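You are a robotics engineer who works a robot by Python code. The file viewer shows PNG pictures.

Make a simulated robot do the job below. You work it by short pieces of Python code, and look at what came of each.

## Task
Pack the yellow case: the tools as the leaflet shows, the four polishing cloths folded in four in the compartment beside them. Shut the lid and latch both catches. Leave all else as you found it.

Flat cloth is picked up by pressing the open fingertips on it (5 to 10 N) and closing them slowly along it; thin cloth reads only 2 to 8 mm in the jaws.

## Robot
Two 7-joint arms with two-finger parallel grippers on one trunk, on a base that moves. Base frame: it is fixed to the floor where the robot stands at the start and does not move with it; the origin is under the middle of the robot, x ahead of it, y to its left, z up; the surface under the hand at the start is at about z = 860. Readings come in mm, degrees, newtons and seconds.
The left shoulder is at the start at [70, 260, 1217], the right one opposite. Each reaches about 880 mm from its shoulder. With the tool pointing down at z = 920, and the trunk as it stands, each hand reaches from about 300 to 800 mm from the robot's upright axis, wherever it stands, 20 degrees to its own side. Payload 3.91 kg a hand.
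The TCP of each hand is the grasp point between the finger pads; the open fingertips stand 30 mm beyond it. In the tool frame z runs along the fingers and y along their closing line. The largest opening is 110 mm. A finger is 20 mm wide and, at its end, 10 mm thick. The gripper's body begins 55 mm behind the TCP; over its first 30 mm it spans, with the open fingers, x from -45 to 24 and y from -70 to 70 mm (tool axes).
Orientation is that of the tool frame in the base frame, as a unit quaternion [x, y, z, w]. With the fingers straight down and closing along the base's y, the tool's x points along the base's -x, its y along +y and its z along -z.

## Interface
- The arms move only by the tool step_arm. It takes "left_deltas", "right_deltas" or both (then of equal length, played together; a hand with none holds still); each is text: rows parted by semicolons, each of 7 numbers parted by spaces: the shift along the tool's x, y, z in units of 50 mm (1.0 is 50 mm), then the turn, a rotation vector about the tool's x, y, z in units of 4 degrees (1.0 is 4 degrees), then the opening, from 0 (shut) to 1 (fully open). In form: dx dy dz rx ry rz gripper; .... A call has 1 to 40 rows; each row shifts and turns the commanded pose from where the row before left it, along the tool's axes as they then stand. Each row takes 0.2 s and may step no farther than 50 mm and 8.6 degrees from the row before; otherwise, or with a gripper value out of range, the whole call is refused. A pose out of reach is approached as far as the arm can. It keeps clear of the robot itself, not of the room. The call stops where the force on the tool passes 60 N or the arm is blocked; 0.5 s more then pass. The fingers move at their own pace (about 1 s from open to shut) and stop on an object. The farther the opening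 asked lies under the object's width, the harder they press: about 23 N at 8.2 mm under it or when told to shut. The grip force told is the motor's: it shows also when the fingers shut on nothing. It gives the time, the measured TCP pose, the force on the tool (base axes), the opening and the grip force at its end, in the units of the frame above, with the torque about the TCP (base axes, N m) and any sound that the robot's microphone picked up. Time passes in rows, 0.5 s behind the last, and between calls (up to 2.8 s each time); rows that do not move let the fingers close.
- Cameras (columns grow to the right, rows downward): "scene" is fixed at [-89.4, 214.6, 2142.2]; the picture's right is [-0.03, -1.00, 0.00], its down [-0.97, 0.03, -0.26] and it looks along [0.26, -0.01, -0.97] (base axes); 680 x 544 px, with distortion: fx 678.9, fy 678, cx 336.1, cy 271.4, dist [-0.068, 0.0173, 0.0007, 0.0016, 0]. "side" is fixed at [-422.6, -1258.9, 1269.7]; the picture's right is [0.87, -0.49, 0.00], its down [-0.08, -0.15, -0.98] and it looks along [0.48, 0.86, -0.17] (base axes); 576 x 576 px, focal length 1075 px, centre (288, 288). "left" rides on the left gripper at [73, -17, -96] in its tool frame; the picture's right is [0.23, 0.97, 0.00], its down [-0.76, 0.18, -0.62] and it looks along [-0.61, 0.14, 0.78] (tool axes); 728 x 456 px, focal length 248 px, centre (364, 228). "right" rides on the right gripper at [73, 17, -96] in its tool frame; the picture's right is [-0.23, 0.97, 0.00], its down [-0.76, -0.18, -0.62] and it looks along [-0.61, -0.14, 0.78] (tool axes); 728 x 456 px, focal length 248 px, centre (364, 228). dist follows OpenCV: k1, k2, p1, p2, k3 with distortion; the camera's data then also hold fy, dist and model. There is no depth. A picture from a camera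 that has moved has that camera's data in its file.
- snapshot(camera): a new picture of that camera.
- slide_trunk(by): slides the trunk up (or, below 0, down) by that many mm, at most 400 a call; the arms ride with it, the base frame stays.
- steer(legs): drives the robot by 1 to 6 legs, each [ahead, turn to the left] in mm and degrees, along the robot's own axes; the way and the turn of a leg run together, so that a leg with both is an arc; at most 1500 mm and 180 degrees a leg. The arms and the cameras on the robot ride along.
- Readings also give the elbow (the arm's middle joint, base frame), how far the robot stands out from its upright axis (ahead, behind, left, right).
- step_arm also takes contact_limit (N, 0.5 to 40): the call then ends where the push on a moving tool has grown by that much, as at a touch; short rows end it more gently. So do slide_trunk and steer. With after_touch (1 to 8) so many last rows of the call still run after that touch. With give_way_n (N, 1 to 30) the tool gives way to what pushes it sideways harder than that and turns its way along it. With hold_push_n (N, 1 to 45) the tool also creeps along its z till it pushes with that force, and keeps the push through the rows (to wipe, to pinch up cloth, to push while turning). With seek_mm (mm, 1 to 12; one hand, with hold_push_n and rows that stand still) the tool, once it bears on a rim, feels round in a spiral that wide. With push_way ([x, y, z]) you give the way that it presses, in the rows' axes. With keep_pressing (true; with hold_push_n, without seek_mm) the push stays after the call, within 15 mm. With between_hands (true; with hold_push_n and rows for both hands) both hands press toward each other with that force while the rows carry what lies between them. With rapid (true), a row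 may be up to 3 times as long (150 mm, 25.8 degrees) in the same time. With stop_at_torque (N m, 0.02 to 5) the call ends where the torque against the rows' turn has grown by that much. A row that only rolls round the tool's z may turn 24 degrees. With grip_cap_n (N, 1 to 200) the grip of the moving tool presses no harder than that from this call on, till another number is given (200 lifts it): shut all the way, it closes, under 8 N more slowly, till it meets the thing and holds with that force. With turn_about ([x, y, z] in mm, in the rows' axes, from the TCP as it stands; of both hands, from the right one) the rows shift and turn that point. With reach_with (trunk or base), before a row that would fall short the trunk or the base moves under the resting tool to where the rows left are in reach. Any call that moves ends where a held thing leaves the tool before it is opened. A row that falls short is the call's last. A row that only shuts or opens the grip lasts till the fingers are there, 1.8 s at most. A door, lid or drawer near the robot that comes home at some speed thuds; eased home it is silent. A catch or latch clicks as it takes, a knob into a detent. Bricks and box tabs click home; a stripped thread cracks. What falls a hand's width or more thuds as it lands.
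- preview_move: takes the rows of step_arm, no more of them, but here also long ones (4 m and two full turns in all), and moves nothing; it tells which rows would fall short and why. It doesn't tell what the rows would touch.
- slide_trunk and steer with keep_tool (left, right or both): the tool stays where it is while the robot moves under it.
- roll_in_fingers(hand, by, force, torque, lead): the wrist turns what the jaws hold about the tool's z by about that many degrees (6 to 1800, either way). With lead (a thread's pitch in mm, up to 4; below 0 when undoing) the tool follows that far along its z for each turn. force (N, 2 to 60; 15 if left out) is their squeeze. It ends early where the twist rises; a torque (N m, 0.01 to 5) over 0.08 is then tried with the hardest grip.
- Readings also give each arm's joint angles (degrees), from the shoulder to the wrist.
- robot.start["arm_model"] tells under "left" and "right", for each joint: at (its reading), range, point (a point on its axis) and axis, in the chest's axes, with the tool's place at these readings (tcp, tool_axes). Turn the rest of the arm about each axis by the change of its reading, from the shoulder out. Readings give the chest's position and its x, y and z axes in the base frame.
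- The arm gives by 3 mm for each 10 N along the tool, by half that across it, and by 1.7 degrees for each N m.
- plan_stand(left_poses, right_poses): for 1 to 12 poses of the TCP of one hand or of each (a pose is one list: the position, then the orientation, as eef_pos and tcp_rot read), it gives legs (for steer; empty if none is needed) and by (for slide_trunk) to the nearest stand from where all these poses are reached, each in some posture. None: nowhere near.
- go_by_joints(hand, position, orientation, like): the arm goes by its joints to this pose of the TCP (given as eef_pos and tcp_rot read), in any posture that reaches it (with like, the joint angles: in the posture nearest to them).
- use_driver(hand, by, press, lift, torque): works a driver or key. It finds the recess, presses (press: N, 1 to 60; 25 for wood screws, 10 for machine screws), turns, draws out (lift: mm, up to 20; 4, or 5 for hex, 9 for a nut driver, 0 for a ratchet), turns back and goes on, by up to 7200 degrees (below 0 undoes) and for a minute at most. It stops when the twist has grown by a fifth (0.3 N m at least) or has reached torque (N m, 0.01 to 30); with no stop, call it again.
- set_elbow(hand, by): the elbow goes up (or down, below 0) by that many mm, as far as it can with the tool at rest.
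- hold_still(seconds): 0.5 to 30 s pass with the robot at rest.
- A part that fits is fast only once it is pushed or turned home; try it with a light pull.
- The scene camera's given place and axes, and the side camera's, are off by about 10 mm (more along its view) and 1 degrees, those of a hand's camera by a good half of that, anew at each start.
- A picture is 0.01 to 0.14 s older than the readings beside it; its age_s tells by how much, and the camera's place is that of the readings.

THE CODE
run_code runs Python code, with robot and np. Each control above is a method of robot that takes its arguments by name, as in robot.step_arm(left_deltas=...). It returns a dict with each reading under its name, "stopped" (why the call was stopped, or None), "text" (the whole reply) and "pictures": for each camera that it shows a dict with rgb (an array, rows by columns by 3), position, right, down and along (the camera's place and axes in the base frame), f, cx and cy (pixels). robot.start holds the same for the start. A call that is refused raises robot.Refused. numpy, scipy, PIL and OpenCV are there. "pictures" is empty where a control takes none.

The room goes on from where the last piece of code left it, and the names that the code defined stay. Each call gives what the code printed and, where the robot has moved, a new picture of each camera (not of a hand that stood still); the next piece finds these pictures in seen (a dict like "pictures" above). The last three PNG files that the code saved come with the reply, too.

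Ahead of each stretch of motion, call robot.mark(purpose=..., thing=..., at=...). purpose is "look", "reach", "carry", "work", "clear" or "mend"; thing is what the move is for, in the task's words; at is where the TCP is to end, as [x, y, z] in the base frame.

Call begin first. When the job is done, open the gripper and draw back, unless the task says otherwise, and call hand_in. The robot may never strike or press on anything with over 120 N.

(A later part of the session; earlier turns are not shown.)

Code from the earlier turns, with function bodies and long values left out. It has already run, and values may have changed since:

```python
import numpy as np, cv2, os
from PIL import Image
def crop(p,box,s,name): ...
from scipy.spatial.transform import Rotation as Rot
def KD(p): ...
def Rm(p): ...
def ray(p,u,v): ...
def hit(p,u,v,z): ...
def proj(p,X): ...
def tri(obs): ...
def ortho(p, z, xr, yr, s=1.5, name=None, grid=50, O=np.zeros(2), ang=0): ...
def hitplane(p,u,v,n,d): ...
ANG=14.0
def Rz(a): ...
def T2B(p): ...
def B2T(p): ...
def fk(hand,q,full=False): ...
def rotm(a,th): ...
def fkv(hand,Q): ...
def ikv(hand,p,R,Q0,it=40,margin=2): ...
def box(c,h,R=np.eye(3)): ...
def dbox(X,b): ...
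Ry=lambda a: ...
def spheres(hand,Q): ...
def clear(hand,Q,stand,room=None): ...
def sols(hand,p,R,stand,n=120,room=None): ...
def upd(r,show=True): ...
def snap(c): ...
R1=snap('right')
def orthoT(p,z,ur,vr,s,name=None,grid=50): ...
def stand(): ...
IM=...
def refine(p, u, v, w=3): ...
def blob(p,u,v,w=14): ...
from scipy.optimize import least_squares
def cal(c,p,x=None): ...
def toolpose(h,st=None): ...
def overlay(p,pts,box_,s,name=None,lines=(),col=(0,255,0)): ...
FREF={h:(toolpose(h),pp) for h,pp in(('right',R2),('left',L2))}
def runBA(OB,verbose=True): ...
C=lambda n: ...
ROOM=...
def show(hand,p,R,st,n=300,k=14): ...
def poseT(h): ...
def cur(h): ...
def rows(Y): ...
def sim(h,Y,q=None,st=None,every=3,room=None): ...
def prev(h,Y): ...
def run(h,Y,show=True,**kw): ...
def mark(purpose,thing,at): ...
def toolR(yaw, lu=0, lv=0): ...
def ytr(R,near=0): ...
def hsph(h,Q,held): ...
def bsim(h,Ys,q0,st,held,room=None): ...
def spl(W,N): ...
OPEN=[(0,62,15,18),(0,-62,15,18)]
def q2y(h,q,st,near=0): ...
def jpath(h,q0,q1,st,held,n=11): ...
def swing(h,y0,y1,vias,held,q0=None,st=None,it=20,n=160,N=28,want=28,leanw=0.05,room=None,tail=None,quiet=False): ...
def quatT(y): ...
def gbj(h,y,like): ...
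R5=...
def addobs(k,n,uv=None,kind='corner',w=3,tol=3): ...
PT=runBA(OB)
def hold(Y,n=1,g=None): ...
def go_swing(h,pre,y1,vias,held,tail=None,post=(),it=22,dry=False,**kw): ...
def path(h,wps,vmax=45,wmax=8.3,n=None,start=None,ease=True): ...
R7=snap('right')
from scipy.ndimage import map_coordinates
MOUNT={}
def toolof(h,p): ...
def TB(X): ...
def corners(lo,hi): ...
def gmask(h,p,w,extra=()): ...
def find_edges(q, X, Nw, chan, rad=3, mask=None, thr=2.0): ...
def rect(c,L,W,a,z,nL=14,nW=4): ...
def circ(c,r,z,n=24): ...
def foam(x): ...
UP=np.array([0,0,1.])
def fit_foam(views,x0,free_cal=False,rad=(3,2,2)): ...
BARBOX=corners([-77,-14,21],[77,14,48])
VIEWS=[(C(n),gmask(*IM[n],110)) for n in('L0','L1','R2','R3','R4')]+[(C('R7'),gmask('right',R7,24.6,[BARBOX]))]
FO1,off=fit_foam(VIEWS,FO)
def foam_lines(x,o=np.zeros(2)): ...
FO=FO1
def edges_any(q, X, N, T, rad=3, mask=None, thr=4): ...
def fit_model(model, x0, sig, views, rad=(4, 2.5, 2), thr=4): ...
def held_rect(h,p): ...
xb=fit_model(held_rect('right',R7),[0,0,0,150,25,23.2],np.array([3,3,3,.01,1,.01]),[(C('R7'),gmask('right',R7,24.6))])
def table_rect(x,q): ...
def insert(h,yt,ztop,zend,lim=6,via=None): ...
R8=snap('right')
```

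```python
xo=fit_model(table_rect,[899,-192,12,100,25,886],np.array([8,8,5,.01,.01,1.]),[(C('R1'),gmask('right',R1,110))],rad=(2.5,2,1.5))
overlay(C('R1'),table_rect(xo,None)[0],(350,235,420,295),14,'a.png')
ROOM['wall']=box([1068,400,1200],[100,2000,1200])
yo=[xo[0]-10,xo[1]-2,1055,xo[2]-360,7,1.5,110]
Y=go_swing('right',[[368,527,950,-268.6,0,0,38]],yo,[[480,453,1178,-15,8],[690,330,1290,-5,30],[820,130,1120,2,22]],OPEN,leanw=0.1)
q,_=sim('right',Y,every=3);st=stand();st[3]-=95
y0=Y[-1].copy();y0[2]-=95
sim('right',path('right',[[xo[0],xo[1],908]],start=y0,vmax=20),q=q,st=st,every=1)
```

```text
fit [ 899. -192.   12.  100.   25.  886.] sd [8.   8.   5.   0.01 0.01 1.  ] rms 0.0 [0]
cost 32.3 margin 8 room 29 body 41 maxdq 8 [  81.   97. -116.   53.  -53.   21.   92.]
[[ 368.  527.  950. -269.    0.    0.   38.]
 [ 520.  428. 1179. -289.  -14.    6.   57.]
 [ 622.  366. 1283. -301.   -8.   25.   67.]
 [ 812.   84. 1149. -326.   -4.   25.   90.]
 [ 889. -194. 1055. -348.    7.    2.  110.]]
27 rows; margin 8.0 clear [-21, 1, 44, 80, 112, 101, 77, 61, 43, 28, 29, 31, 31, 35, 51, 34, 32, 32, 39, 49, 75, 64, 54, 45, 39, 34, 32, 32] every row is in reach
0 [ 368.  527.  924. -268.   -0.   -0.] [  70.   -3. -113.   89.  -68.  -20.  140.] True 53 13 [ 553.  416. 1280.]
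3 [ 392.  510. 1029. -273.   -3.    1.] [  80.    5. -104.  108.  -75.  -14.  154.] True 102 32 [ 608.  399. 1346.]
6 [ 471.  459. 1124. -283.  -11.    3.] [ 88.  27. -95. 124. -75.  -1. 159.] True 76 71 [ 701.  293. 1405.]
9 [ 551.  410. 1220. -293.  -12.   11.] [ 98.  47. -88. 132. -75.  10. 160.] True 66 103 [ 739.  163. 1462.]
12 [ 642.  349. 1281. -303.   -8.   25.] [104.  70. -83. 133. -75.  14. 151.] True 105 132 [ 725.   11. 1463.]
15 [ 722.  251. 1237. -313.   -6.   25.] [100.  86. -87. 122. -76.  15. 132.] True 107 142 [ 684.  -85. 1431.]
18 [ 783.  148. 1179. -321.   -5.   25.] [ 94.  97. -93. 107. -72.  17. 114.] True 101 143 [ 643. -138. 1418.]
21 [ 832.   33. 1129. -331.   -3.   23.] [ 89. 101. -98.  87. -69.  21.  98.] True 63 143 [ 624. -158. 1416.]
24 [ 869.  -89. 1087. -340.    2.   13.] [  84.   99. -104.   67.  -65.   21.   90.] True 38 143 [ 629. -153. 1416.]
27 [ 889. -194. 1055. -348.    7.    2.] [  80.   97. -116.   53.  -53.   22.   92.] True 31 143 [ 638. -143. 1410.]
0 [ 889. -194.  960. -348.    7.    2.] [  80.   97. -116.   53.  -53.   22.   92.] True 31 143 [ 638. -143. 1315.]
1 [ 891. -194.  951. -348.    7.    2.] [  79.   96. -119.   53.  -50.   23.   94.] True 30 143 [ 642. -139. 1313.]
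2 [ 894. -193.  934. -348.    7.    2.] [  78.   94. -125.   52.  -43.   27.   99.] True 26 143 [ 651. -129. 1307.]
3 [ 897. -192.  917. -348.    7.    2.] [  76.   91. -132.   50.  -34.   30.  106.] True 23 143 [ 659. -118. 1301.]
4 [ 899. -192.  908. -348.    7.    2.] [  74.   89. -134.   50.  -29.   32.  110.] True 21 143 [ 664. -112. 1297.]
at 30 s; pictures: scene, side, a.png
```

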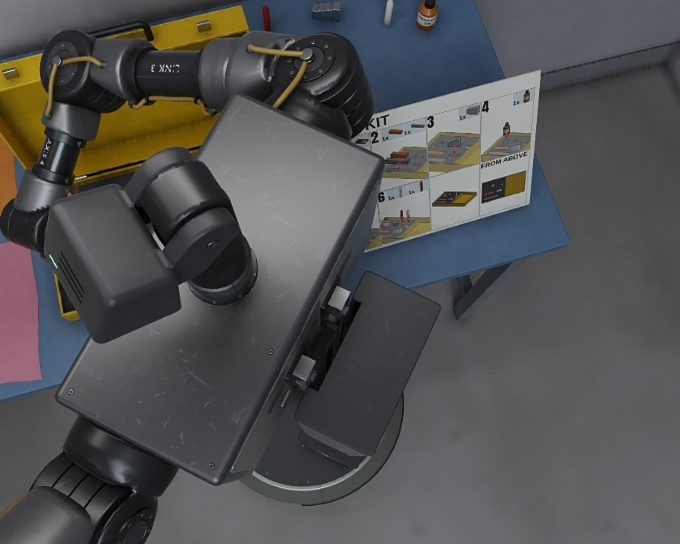

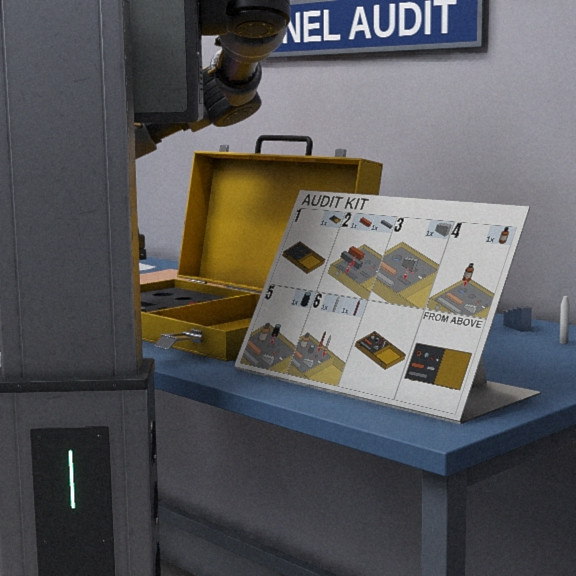

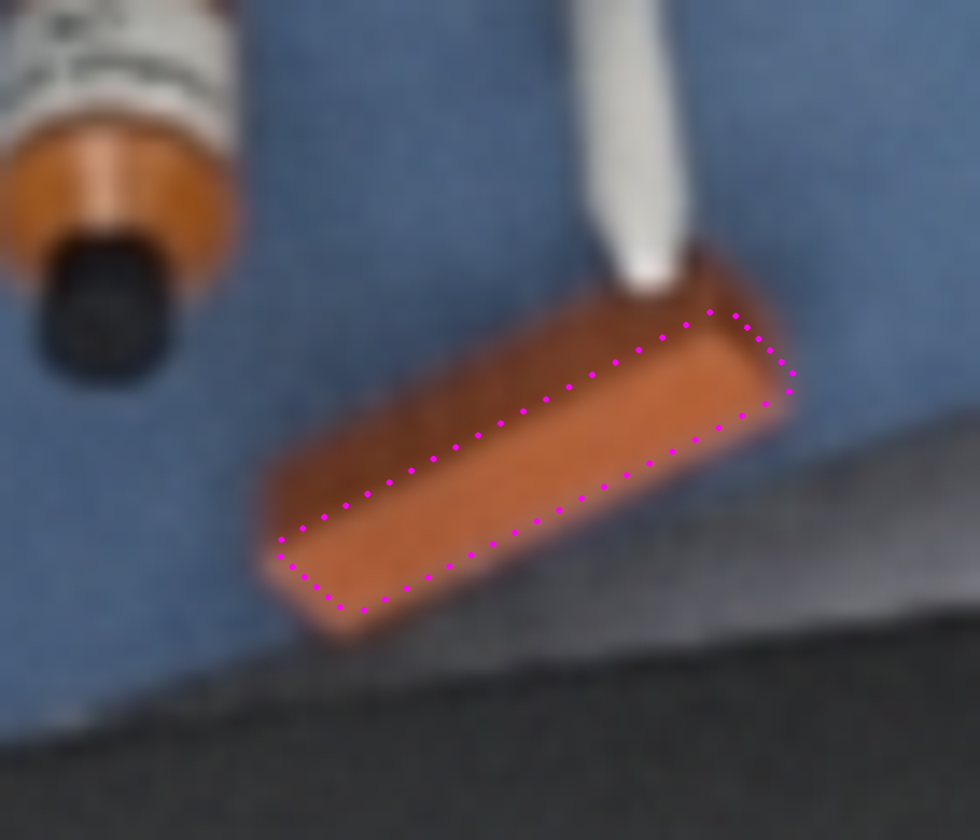

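```python
def release_first(h,Y,g):
    y=Y[0].copy();y[6]=g;Z=Y[1:].copy();Z[:,6]=np.maximum(Z[:,6],g);return np.vstack([Y[0],y,Z])
mark('reach','orange block',yo)
r=run('right',release_first('right',Y,37));R9=snap('right')
overlay(cal('right',R9),table_rect([903,-195,12,100,25,886],None)[0],(180,0,620,300),3,'a.png')
```

```text
t=36.5 stop=None
 right T[ 888.2 -196.5 1051.4] F[ 0.3 -0.1 -0.1] w108.6 g0.1 q[  82   97 -119   52  -52   22   92] el[ 640. -142. 1408.] chest [ 121.  235. 1421.] {"right joints allow a turn about the tool's z of": [90.0, -280.0]}
at 36 s; pictures: scene, right, side, a.png
```

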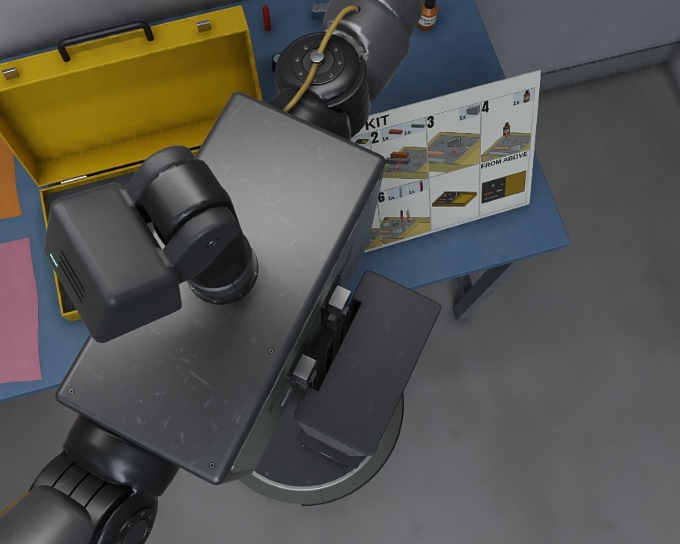

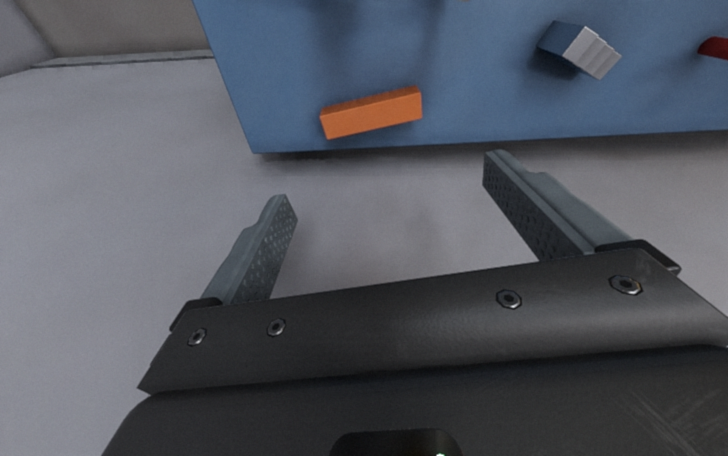

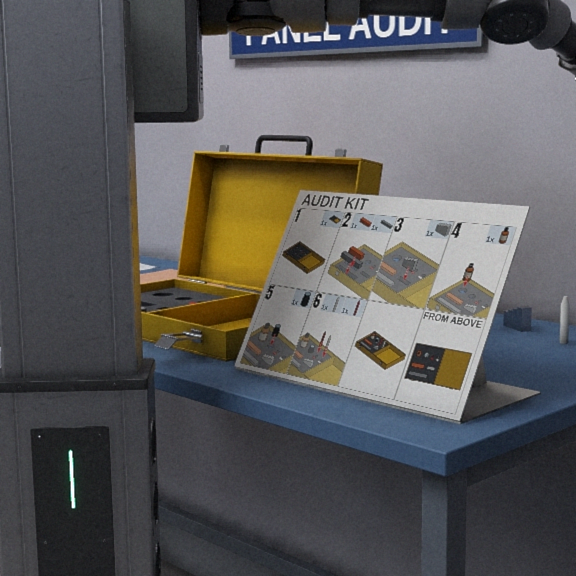

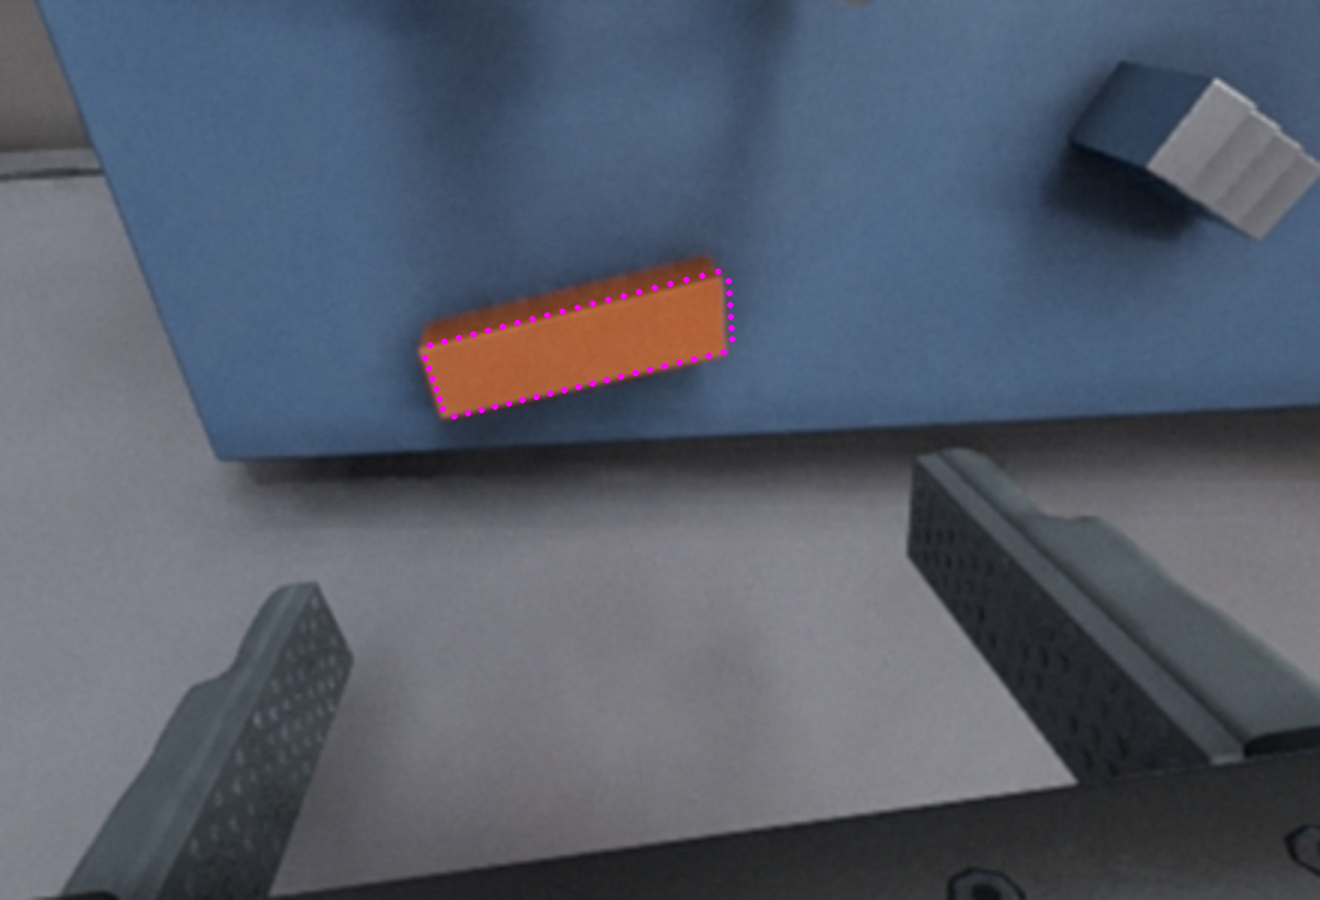

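```python
q=cal('right',R9)
print('skirt foot',B2T(hit(q,196,50,0)).round(),'wall at skirt top',B2T(hit(q,196,58.5,90)).round(),'table back',B2T(hit(q,300,150.5,861)).round(),B2T(hit(q,560,137,861)).round())
xo=fit_model(table_rect,[904,-196,12,100,25,886],np.array([8,8,5,2,2,3.]),[(q,None),(C('R1'),None)],rad=(2.5,2,1.5))
r=upd(robot.slide_trunk(by=-95),'right');R10=snap('right')
xo=fit_model(table_rect,xo,np.array([8,8,5,2,2,3.]),[(q,None),(cal('right',R10),None),(C('R1'),None)],rad=(2.5,2,1.5))
overlay(cal('right',R10),table_rect(xo,None)[0],(180,0,620,300),3,'a.png');print(cur('right').round(1))
```

```text
skirt foot [ 982. -813.    0.] wall at skirt top [ 992. -777.   90.] table back [ 951. -280.  861.] [943.  28. 861.]
fit [ 904.64 -196.42   11.17  100.23   25.08  884.43] sd [0.14 0.09 0.09 0.21 0.1  0.32] rms 0.54 [52, 52]
t=38.2 stop=None
 right T[ 888.6 -196.6  957.6] F[-0.1 -0.2 -0.2] w108.6 g0.2 q[  86   97 -122   52  -54   21   91] el[ 638. -143. 1311.] chest [ 121.  235. 1326.] 
fit [ 904.49 -196.29   11.18   99.91   24.98  884.87] sd [0.12 0.06 0.06 0.17 0.07 0.23] rms 0.59 [52, 52, 52]
[ 888.6 -196.6  957.6 -348.2    6.9    1.6  110. ]
at 38 s; pictures: scene, right, left, side, a.png
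```

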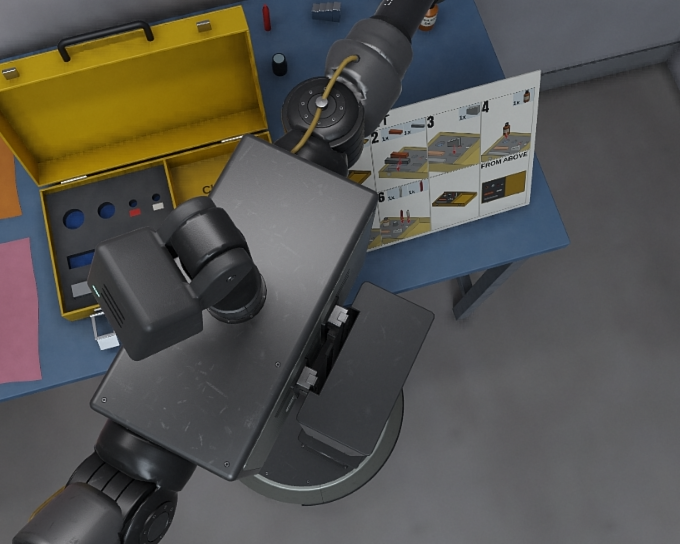

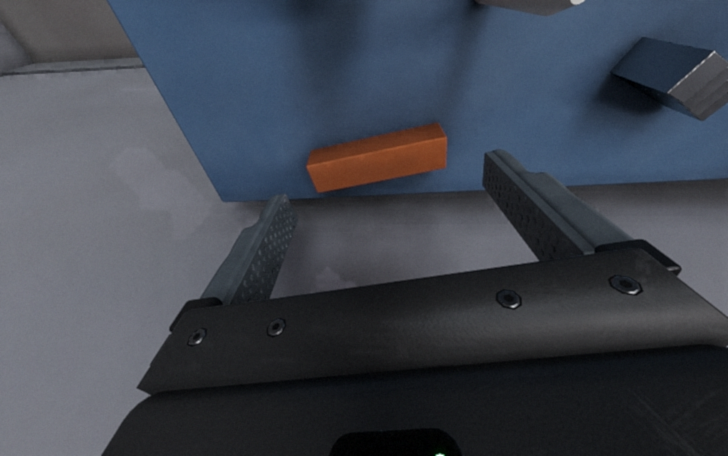

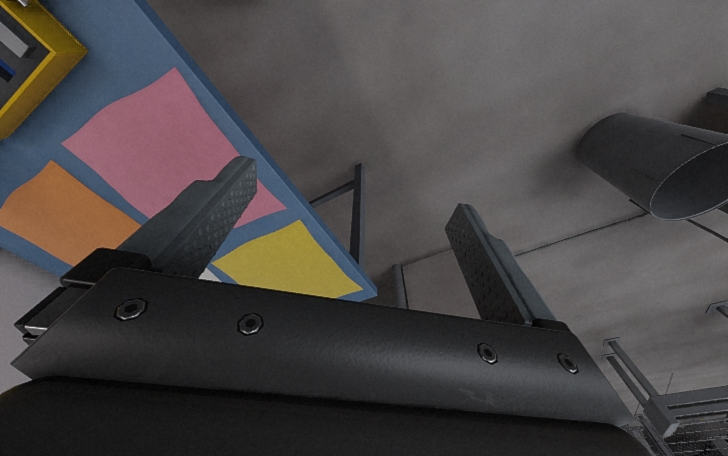

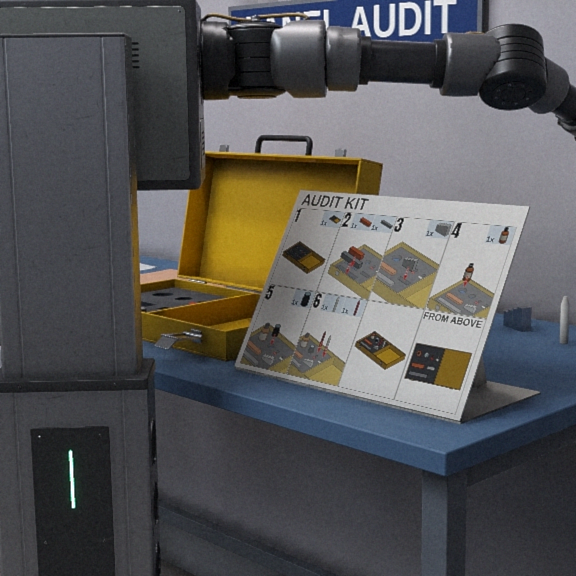

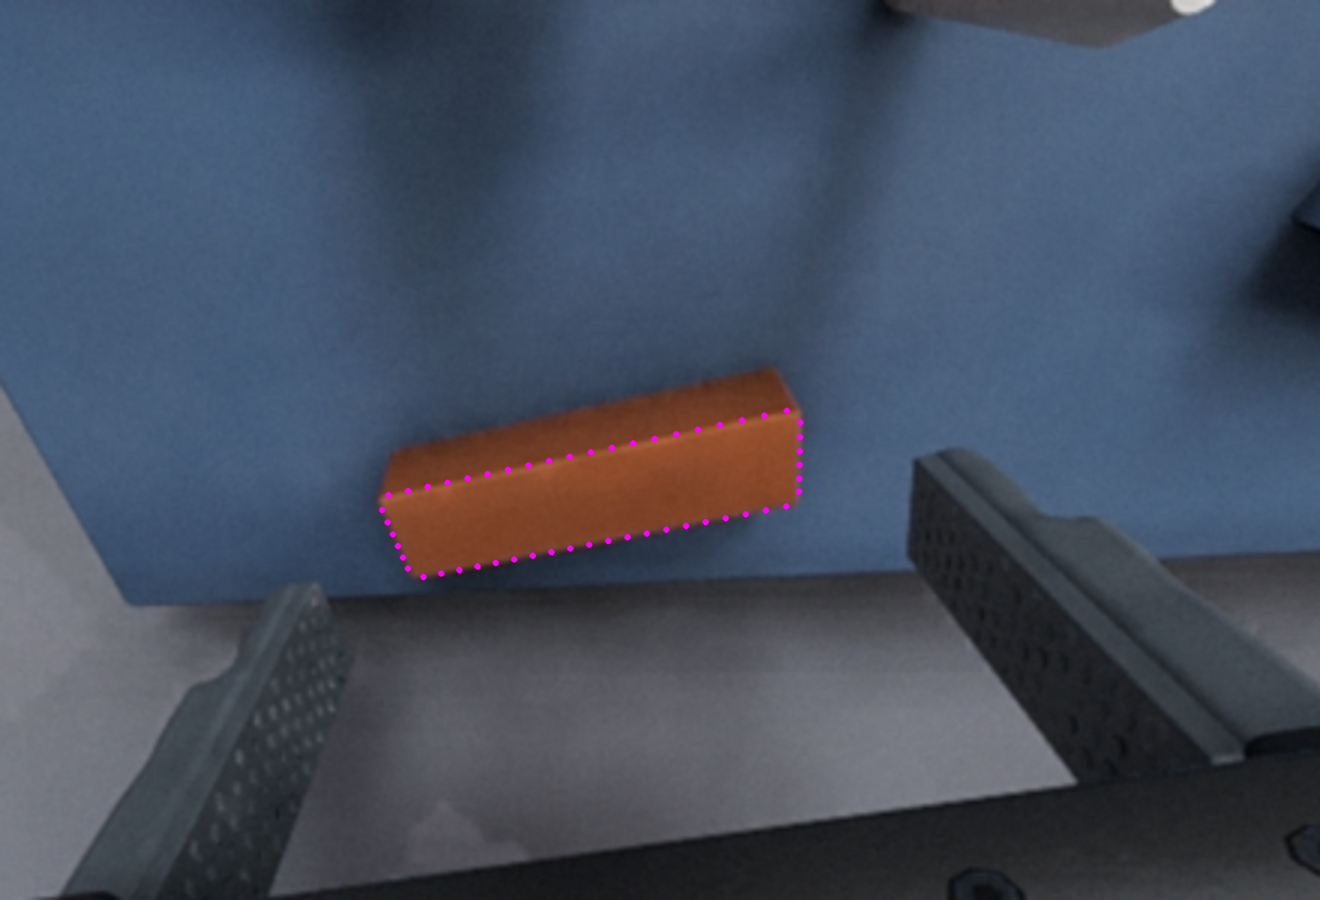

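```python
yg=[900.9,-197.0,908.2,11.18-360,6.87,1.36,110]
mark('reach','orange block',yg)
Y=path('right',[[898,-197.6,930,11.18-360,6.87,1.36,110],yg],vmax=20);print(prev('right',Y))
r=run('right',hold(Y,1,85));print(cur('right').round(2));R11=snap('right');GB=cur('right')
```

```text
every row is in reach
t=40.4 stop=None
 right T[ 900.9 -196.7  907.4] F[ 0.1  0.4 -0.1] w99.6 g23.1 q[  76   88 -140   48  -25   34  113] el[ 667. -108. 1295.] chest [ 121.  235. 1326.] {"right joints allow a turn about the tool's z of": [60.0, -280.0]}
[ 900.88 -196.68  907.4  -348.66    6.69    1.57   85.  ]
at 40 s; pictures: scene, right, side
```

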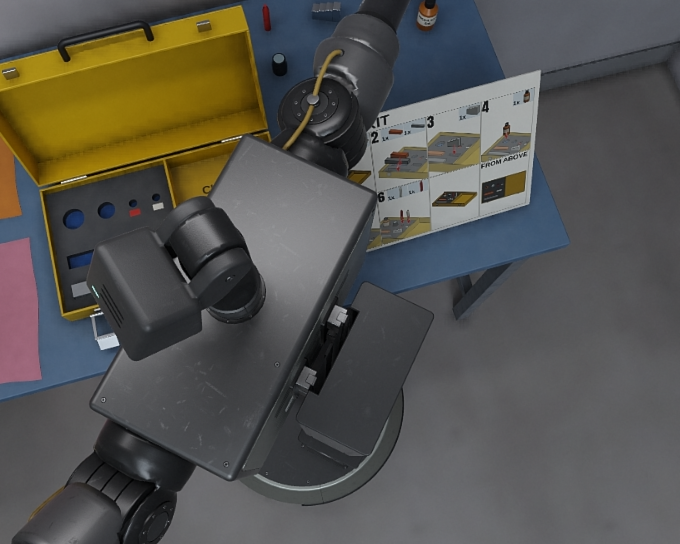

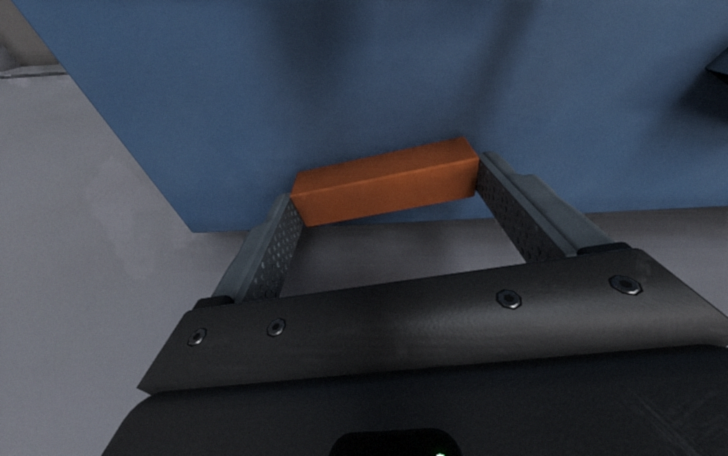

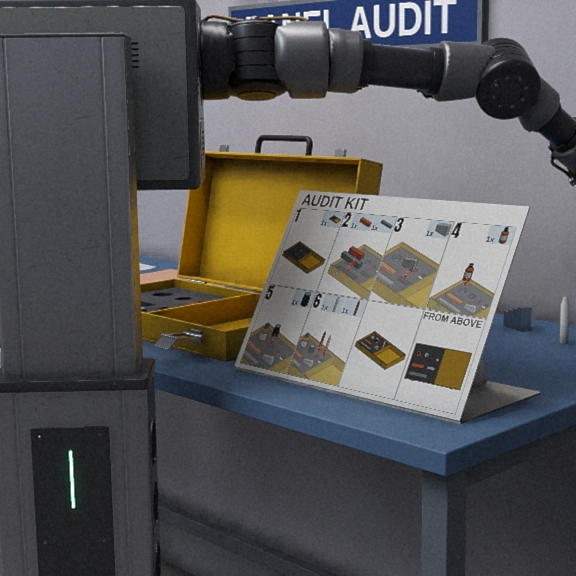

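```python
mark('carry','orange block',[431,553,924])
r=upd(robot.slide_trunk(by=94),'right');R12=snap('right')
BLH=[(0,62,15,18),(0,-62,15,18),(0,30,35,18),(0,-30,35,18)]
yh=[440,553,962,-178.63,-6.85,-0.16,85]
Y=go_swing('right',[],yh,[[830,130,1120,3,24],[690,330,1295,-5,30],[500,450,1178,-15,8]],BLH,tail=[431,553,924,-178.63,-6.85,-0.16,85],leanw=0.25)
```

```text
t=42.2 stop=None
 right T[ 900.  -196.8 1000.9] F[ 0.1 -0.  -1.6] w99.6 g22.9 q[  78   88 -142   48  -26   34  112] el[ 666. -109. 1390.] chest [ 122.  235. 1420.] 
cost 38.8 margin 8 room 28 body 28 maxdq 14 [  74.    3. -117.   83.  -57.   -7.   38.]
[[ 900. -197. 1001. -349.    7.    1.   85.]
 [ 830.   87. 1112. -304.    5.   25.   85.]
 [ 723.  374. 1299. -252.   -5.   26.   85.]
 [ 530.  470. 1210. -218.  -10.    6.   85.]
 [ 440.  553.  962. -179.   -7.   -0.   85.]]
28 rows; margin 5.0 clear [21, 23, 27, 31, 37, 43, 50, 58, 66, 42, 29, 31, 36, 36, 41, 48, 49, 43, 30, 34, 48, 61, 83, 73, 65, 66, 61, 19, -3] every row is in reach
at 42 s; pictures: scene, right, left, side
```

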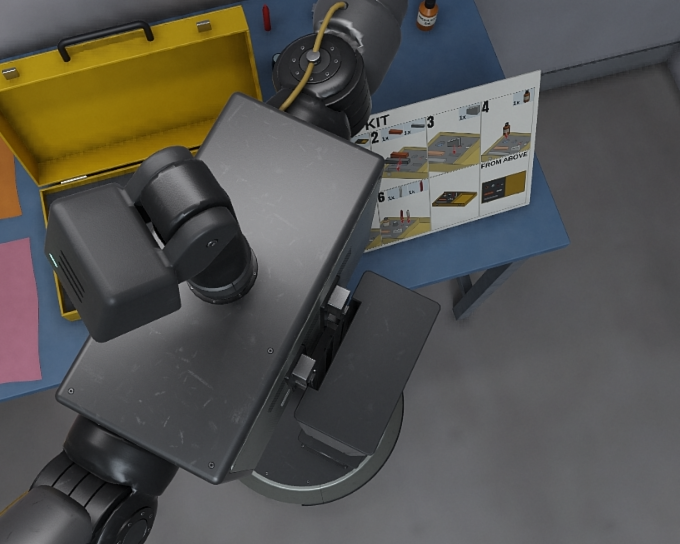

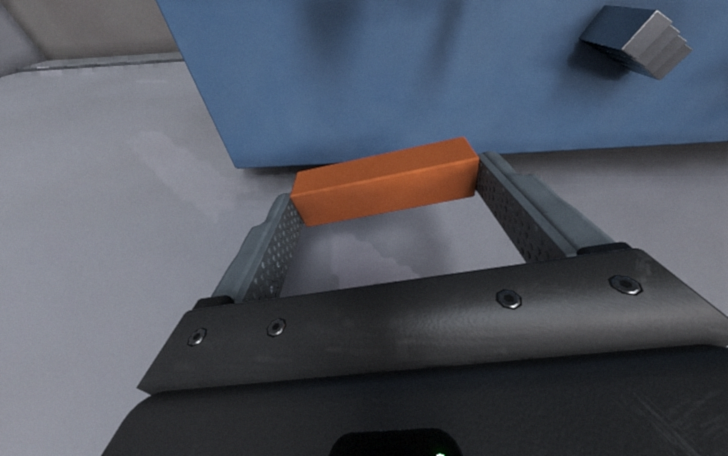

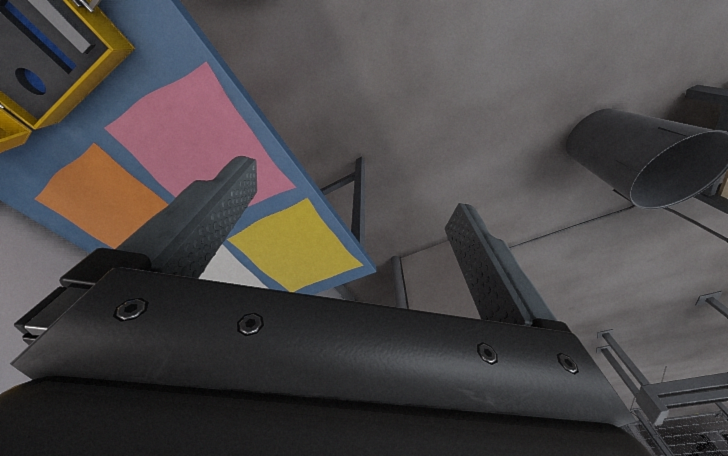

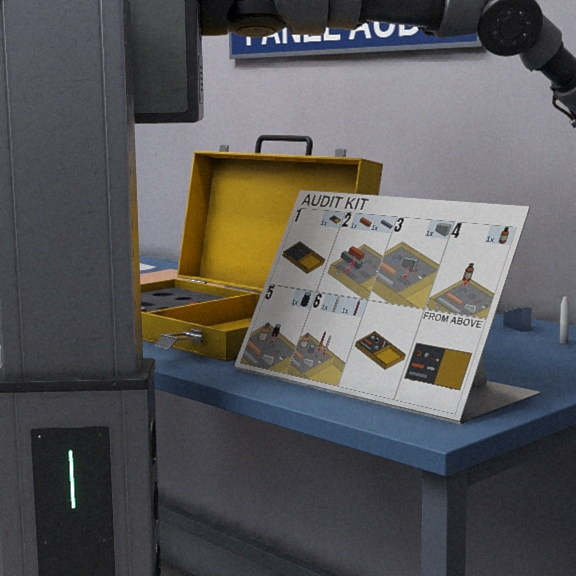

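```python
r=run('right',Y);R13=snap('right');print(cur('right').round(2))
BLBOX=corners([-16,-52,21],[20,52,50])
def reg(p,w,extra=(),h='right'):
    q=cal(h,p);m=gmask(h,p,w,extra);o=np.zeros(3)
    for rd in(3,2,2):
        X,N=foam(FO);c=X.mean(0);T=lambda o:(X-c)@Rz(o[2]).T+c+[o[0],o[1],0]
        e,n,ok=find_edges(q,TB(T(o)),(TB(N),np.tile(UP,(len(N),1))),q['rgb'][...,0].astype(float),rd,m);ok&=~FILLED
        s=least_squares(lambda o:np.r_[((proj(q,TB(T(o)))-e)*n).sum(1)[ok]/.3,o/[2,2,.3]],o,loss='soft_l1');o=s.x
    print('foam offset',o.round(2),'n',ok.sum(),'rms',np.sqrt(np.mean(s.fun**2)).round(2));return o
IDX=np.concatenate([[i]*n for i,n in enumerate([36,36,36,24,24,12,12])]);FILLED=IDX==0
o=reg(R13,99.6,[BLBOX])
def held_box(h,p,L,W,H,edges):
    t,R=toolof(h,p)
    def model(x,q):
        # box with long axis along tool y; x[:3] centre of its top face, x[3:] rotation vector (deg)
        Rb=Rot.from_rotvec(np.radians(x[3:6])).as_matrix();X=[];T=[]
        for a,b,n in edges:
            a=np.array(a)*[W/2,L/2,H];b=np.array(b)*[W/2,L/2,H];d=(b-a)/np.linalg.norm(b-a)
            for f in np.linspace(0.12,0.88,n): X.append(a+(b-a)*f);T.append(d)
        return t+(np.array(X)@Rb.T+x[:3])@R.T,np.array(T)@Rb.T@R.T
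    return model
ED=[((1,-1,0),(1,1,0),14),((-1,-1,0),(-1,1,0),14),((1,-1,1),(1,1,1),14),((1,1,0),(1,1,1),5),((1,-1,0),(1,-1,1),5)]
for pp in(R11,R12,R13): xb=fit_model(held_box('right',pp,100,25,25,ED),[-1,0,22.7,0,7,0],np.array([3,2,2,2,3,2.]),[(cal('right',pp),None)])
overlay(cal('right',R13),held_box('right',R13,100,25,25,ED)(xb,None)[0],(200,0,620,300),3,'a.png',foam_lines(FO,o[:2]))
```

```text
t=48.4 stop=None
 right T[440.7 553.4 960.3] F[ 0.1 -0.2 -1.3] w99.6 g23.4 q[  79    5 -115   88  -59   -5   40] el[ 608.  397. 1334.] chest [ 121.  235. 1420.] {"right joints allow a turn about the tool's z of": [140.0, -230.0]}
[ 440.68  553.43  960.3  -178.57   -6.83   -0.17   85.  ]
foam offset [0.03 0.54 0.  ] n 57 rms 0.88
fit [-1.98  0.14 23.92  0.82  5.05  0.5 ] sd [0.1  0.25 0.2  0.57 0.2  0.34] rms 0.85 [52]
fit [-2.08  0.21 24.2   1.14  5.17  0.76] sd [0.11 0.28 0.22 0.66 0.19 0.37] rms 0.88 [52]
fit [-2.81  0.01 24.02  0.78  7.67  0.56] sd [0.11 0.28 0.21 0.55 0.2  0.34] rms 1.01 [52]
at 48 s; pictures: scene, right, side, a.png
```

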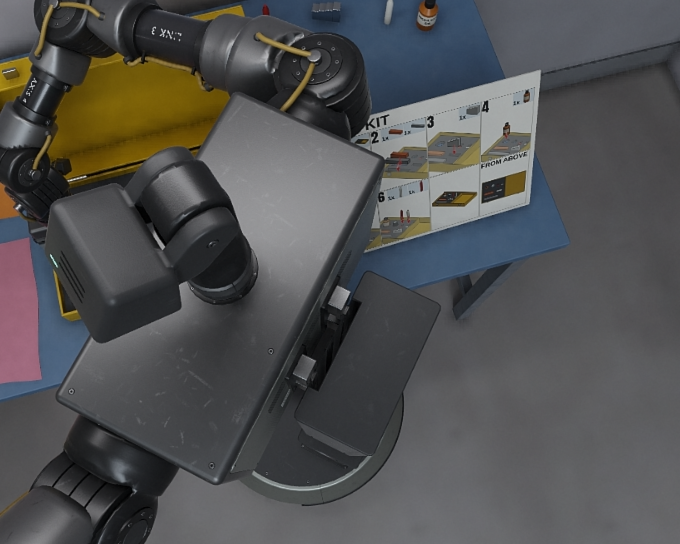

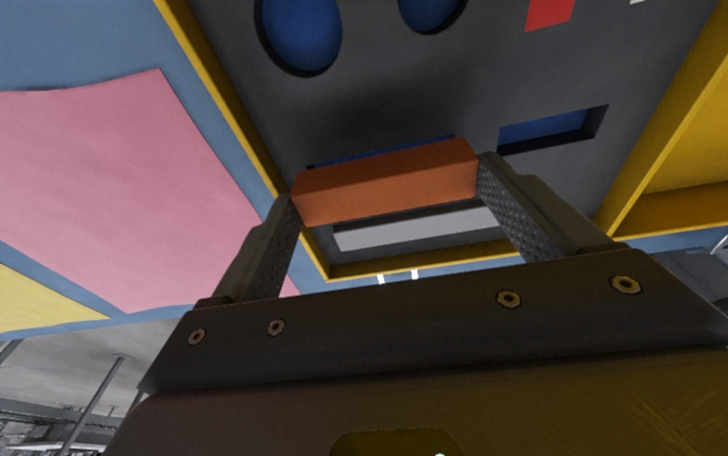

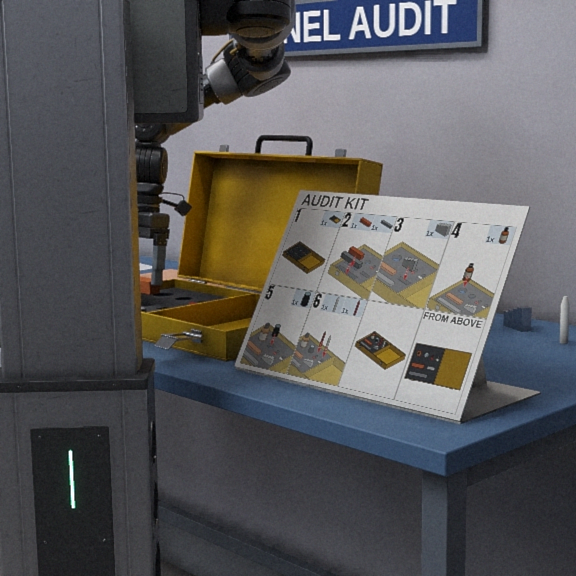

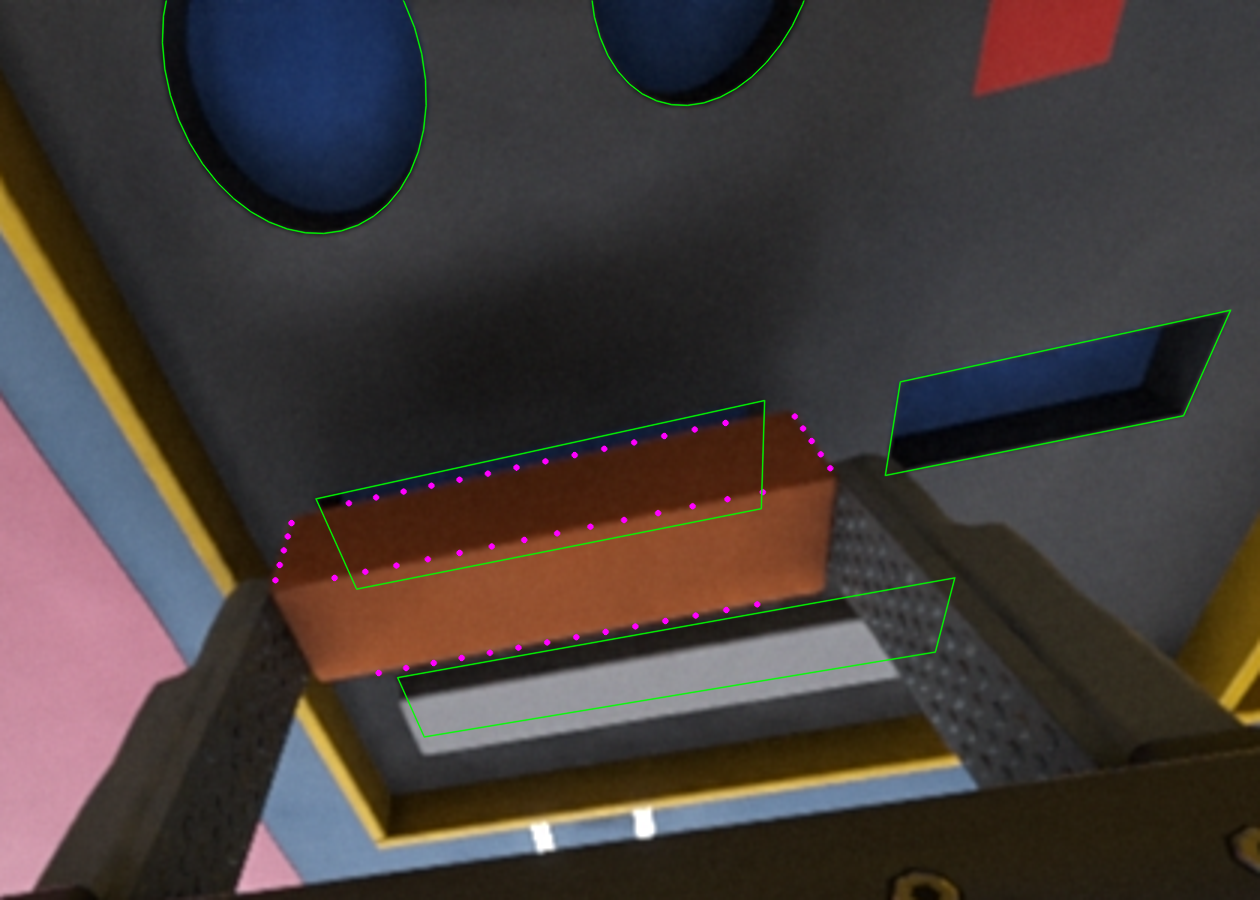

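```python
Rg=toolR(*GB[3:6]);top=Rg.T@(np.array([904.49,-196.29,884.9])-GB[:3]);Rb=Rg.T@toolR(11.18)
print('top in tool',top.round(2),np.degrees(Rot.from_matrix(Rb).as_rotvec()).round(2))
bot_grasp=top+Rb@[0,0,25];print('bottom centre by grasp',bot_grasp.round(2))
ED2=[((-1,-1,0),(-1,1,0),14),((1,-1,1),(1,1,1),14),((1,1,0),(1,1,1),5),((1,-1,0),(1,-1,1),5)]
for pp in(R11,R12,R13):
    xb=fit_model(held_box('right',pp,100,25,25,ED2),np.r_[top[0],0,top[2],0,6.9,0],np.array([3,2,.3,.05,.3,2.]),[(cal('right',pp),None)])
    print((xb[:3]+Rot.from_rotvec(np.radians(xb[3:])).apply([0,0,25])).round(2))
```

```text
top in tool [-0.9  -0.41 22.77] [0.23 6.86 0.16]
bottom centre by grasp [ 2.08 -0.51 47.59]
fit [-1.53 -0.25 23.75  0.    3.64 -0.11] sd [0.16 0.1  0.18 0.05 0.5  0.12] rms 1.87 [38]
[ 0.05 -0.26 48.7 ]
fit [-1.67 -0.26 24.02  0.01  3.94  0.14] sd [0.15 0.1  0.17 0.05 0.5  0.13] rms 1.83 [38]
[ 0.05 -0.26 48.96]
fit [-1.85 -0.45 23.55  0.    4.77  0.04] sd [0.16 0.08 0.16 0.05 0.5  0.1 ] rms 1.24 [38]
[ 0.23 -0.45 48.47]
at 48 s; pictures: none, as the robot has not moved
```

```python
def tbox(edges):
    def model(x,q):
        Rb=toolR(x[3]);X=[];T=[]
        for a,b,n in edges:
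            s=[x[4]/2,x[5]/2,x[6]];a=np.array(a)*s;b=np.array(b)*s;d=(b-a)/np.linalg.norm(b-a)
            for f in np.linspace(0.12,0.88,n): X.append(a+(b-a)*f);T.append(d)
        return TB(np.array(X)@Rb.T+x[:3]),TB(np.array(T)@Rb.T)
    return model
x0=[904.49,-196.29,884.9,11.18,25,100,24]
for pp in(R9,R10,R11): x=fit_model(tbox([((1,-1,1),(1,1,1),14)]),x0,np.array([.01,.01,.01,1,.01,.01,5]),[(cal('right',pp),None)])
for pp in(R9,R10,R11): x=fit_model(tbox([((-1,-1,0),(-1,1,0),14)]),x0,np.array([3,.01,.01,1,.01,.01,.01]),[(cal('right',pp),None)])
for pp in(R9,R10,R11): x=fit_model(tbox([((1,-1,0),(1,1,0),14)]),x0,np.array([3,.01,.01,1,.01,.01,.01]),[(cal('right',pp),None)])
```

```text
fit [ 904.49 -196.29  884.9    11.15   25.    100.     22.69] sd [0.01 0.01 0.01 0.18 0.01 0.01 0.25] rms 0.12 [14]
fit [ 904.49 -196.29  884.9    11.2    25.    100.     22.67] sd [0.01 0.01 0.01 0.15 0.01 0.01 0.14] rms 0.1 [14]
fit [ 904.49 -196.29  884.9    11.16   25.    100.     22.74] sd [0.01 0.01 0.01 0.13 0.01 0.01 0.1 ] rms 0.2 [14]
fit [ 904.4  -196.29  884.9    11.22   25.    100.     24.  ] sd [0.09 0.01 0.01 0.2  0.01 0.01 0.01] rms 0.1 [14]
fit [ 904.5  -196.29  884.9    11.26   25.    100.     24.  ] sd [0.08 0.01 0.01 0.18 0.01 0.01 0.01] rms 0.13 [14]
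fit [ 904.68 -196.29  884.9    11.25   25.    100.     24.  ] sd [0.07 0.01 0.01 0.16 0.01 0.01 0.01] rms 0.2 [14]
fit [ 904.44 -196.29  884.9    11.14   25.    100.     24.  ] sd [0.08 0.01 0.01 0.18 0.01 0.01 0.01] rms 0.14 [14]
fit [ 904.55 -196.29  884.9    11.19   25.    100.     24.  ] sd [0.06 0.01 0.01 0.15 0.01 0.01 0.01] rms 0.16 [14]
fit [ 904.57 -196.29  884.9    11.01   25.    100.     24.  ] sd [0.05 0.01 0.01 0.13 0.01 0.01 0.01] rms 0.31 [14]
at 48 s; pictures: none, as the robot has not moved
```

```python
Rb=Rot.from_rotvec(np.radians([0,6.86,0.1])).as_matrix()
Rt=toolR(-178.63)@Rb.T;a=ytr(Rt,-180);top=np.array([-0.95,-0.35,22.77])
p=np.array([427.73,553.65,0])-Rt@top;print(p.round(2),a.round(2))
yt=[p[0],p[1],0,*a,85]
r=insert('right',yt,944,920,lim=6)
R14=snap('right');crop(R14,(200,0,620,300),3,'a.png')
```

```text
[431.4  553.39  22.49] [-178.53   -6.86   -0.17]
t=49.0 stop=None
 right T[432.3 553.6 944.2] F[-0.2  0.1 -1.4] w99.6 g23.1 q[  77    4 -116   86  -58   -6   40] el[ 600.  400. 1321.] chest [ 121.  236. 1420.] {"right joints allow a turn about the tool's z of": [140.0, -230.0]}
[ 432.26  553.57  944.2  -178.57   -6.71   -0.18   85.  ]
t=50.8 stop=stopped in row 5 (right hand): the force on the tool changed by as much as was asked; the commanded pose now lies on the row's line, as far along as the tool got
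 right T[430.3 553.9 923.6] F[ 0.1  0.2 -1.4] w99.6 g23.0 q[  75    3 -117   83  -56   -6   38] el[ 592.  400. 1306.] chest [ 121.  236. 1420.] {"right joints allow a turn about the tool's z of": [150.0, -220.0], 'stopped in row 5 (right hand)': "the force on the tool changed by as much as was asked; the commanded pose now lies on the row's line, as far along as the tool got"}
[ 430.27  553.86  923.6  -178.57   -6.83   -0.17   85.  ]
at 51 s; pictures: scene, right, side, a.png
```

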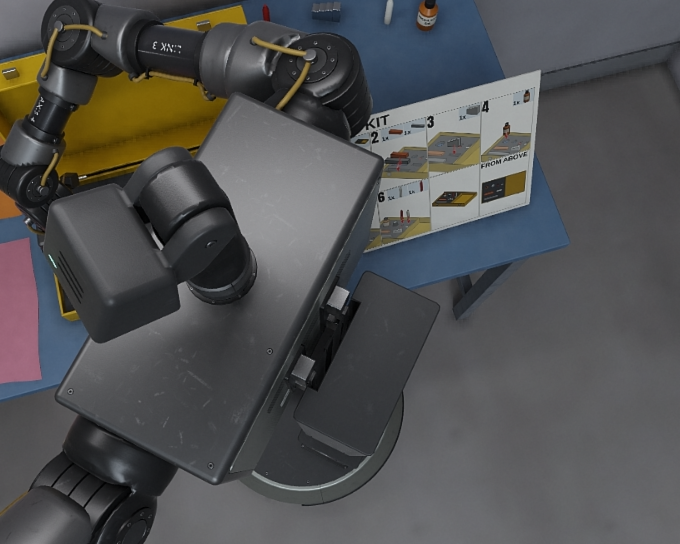

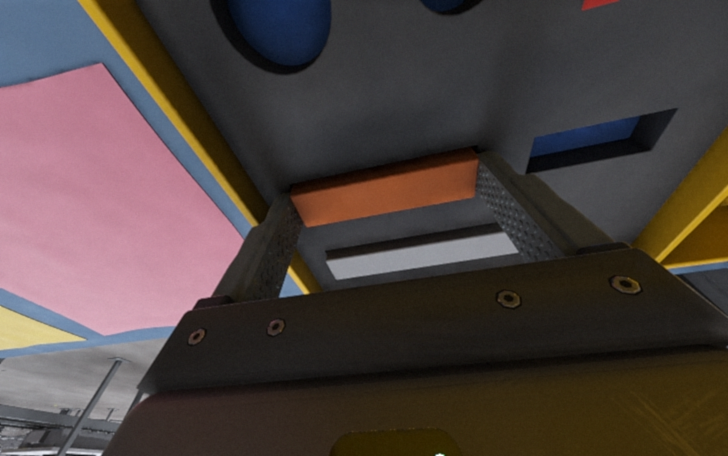

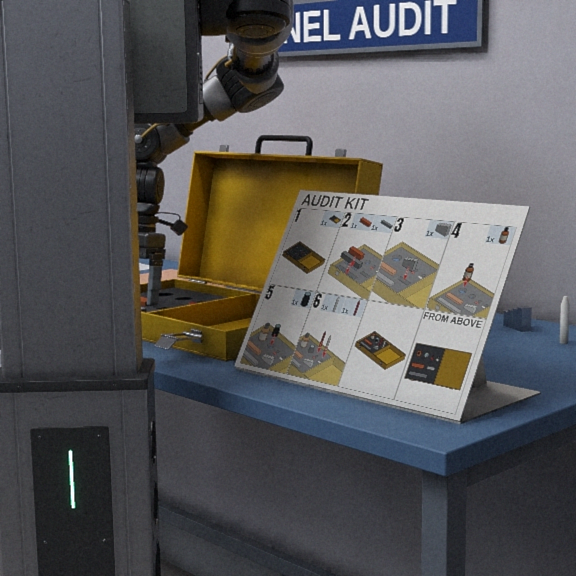

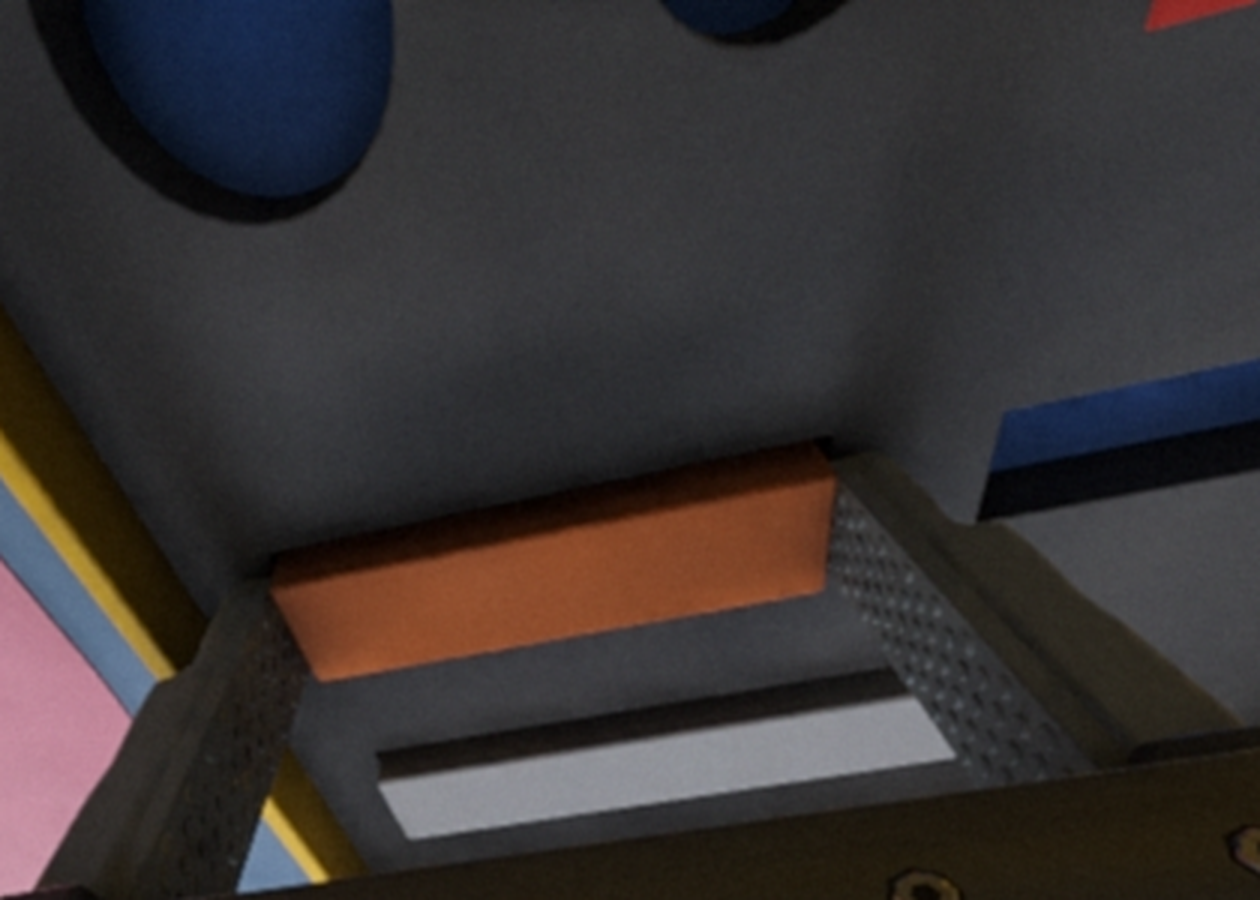

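```python
print(list(robot.snapshot(camera='side').keys()))
def plane_view(p,O,ex,ey,W,H,s):
    xs,ys=np.meshgrid((np.arange(int(W*s))+.5)/s,(np.arange(int(H*s))+.5)/s)
    X=O+xs.ravel()[:,None]*ex+ys.ravel()[:,None]*ey;uv=proj(p,X).reshape(xs.shape+(2,)).astype(np.float32)
    return cv2.remap(p['rgb'],uv[...,0],uv[...,1],cv2.INTER_CUBIC)
O=PT['lfTL'];ex=PT['lfTR']-O;W=np.linalg.norm(ex);ex/=W;ey=PT['lfBL']-O;H=np.linalg.norm(ey);ey/=H
ims=[plane_view(C(n),O+ex*200,ex,ey,220,H,3) for n in('R0','R1','Sd')]
Image.fromarray(np.hstack(ims)).save('a.png')
ims=[overlay(cal('right',p),[],b,6) for p,b in((R9,(520,5,640,95)),(R10,(605,30,725,120)),(R12,(575,0,695,90)))]
Image.fromarray(np.hstack(ims)).save('b.png')
```

```text
['stopped', 'text', 'taken', 'pictures']
at 51 s; pictures: a.png
```

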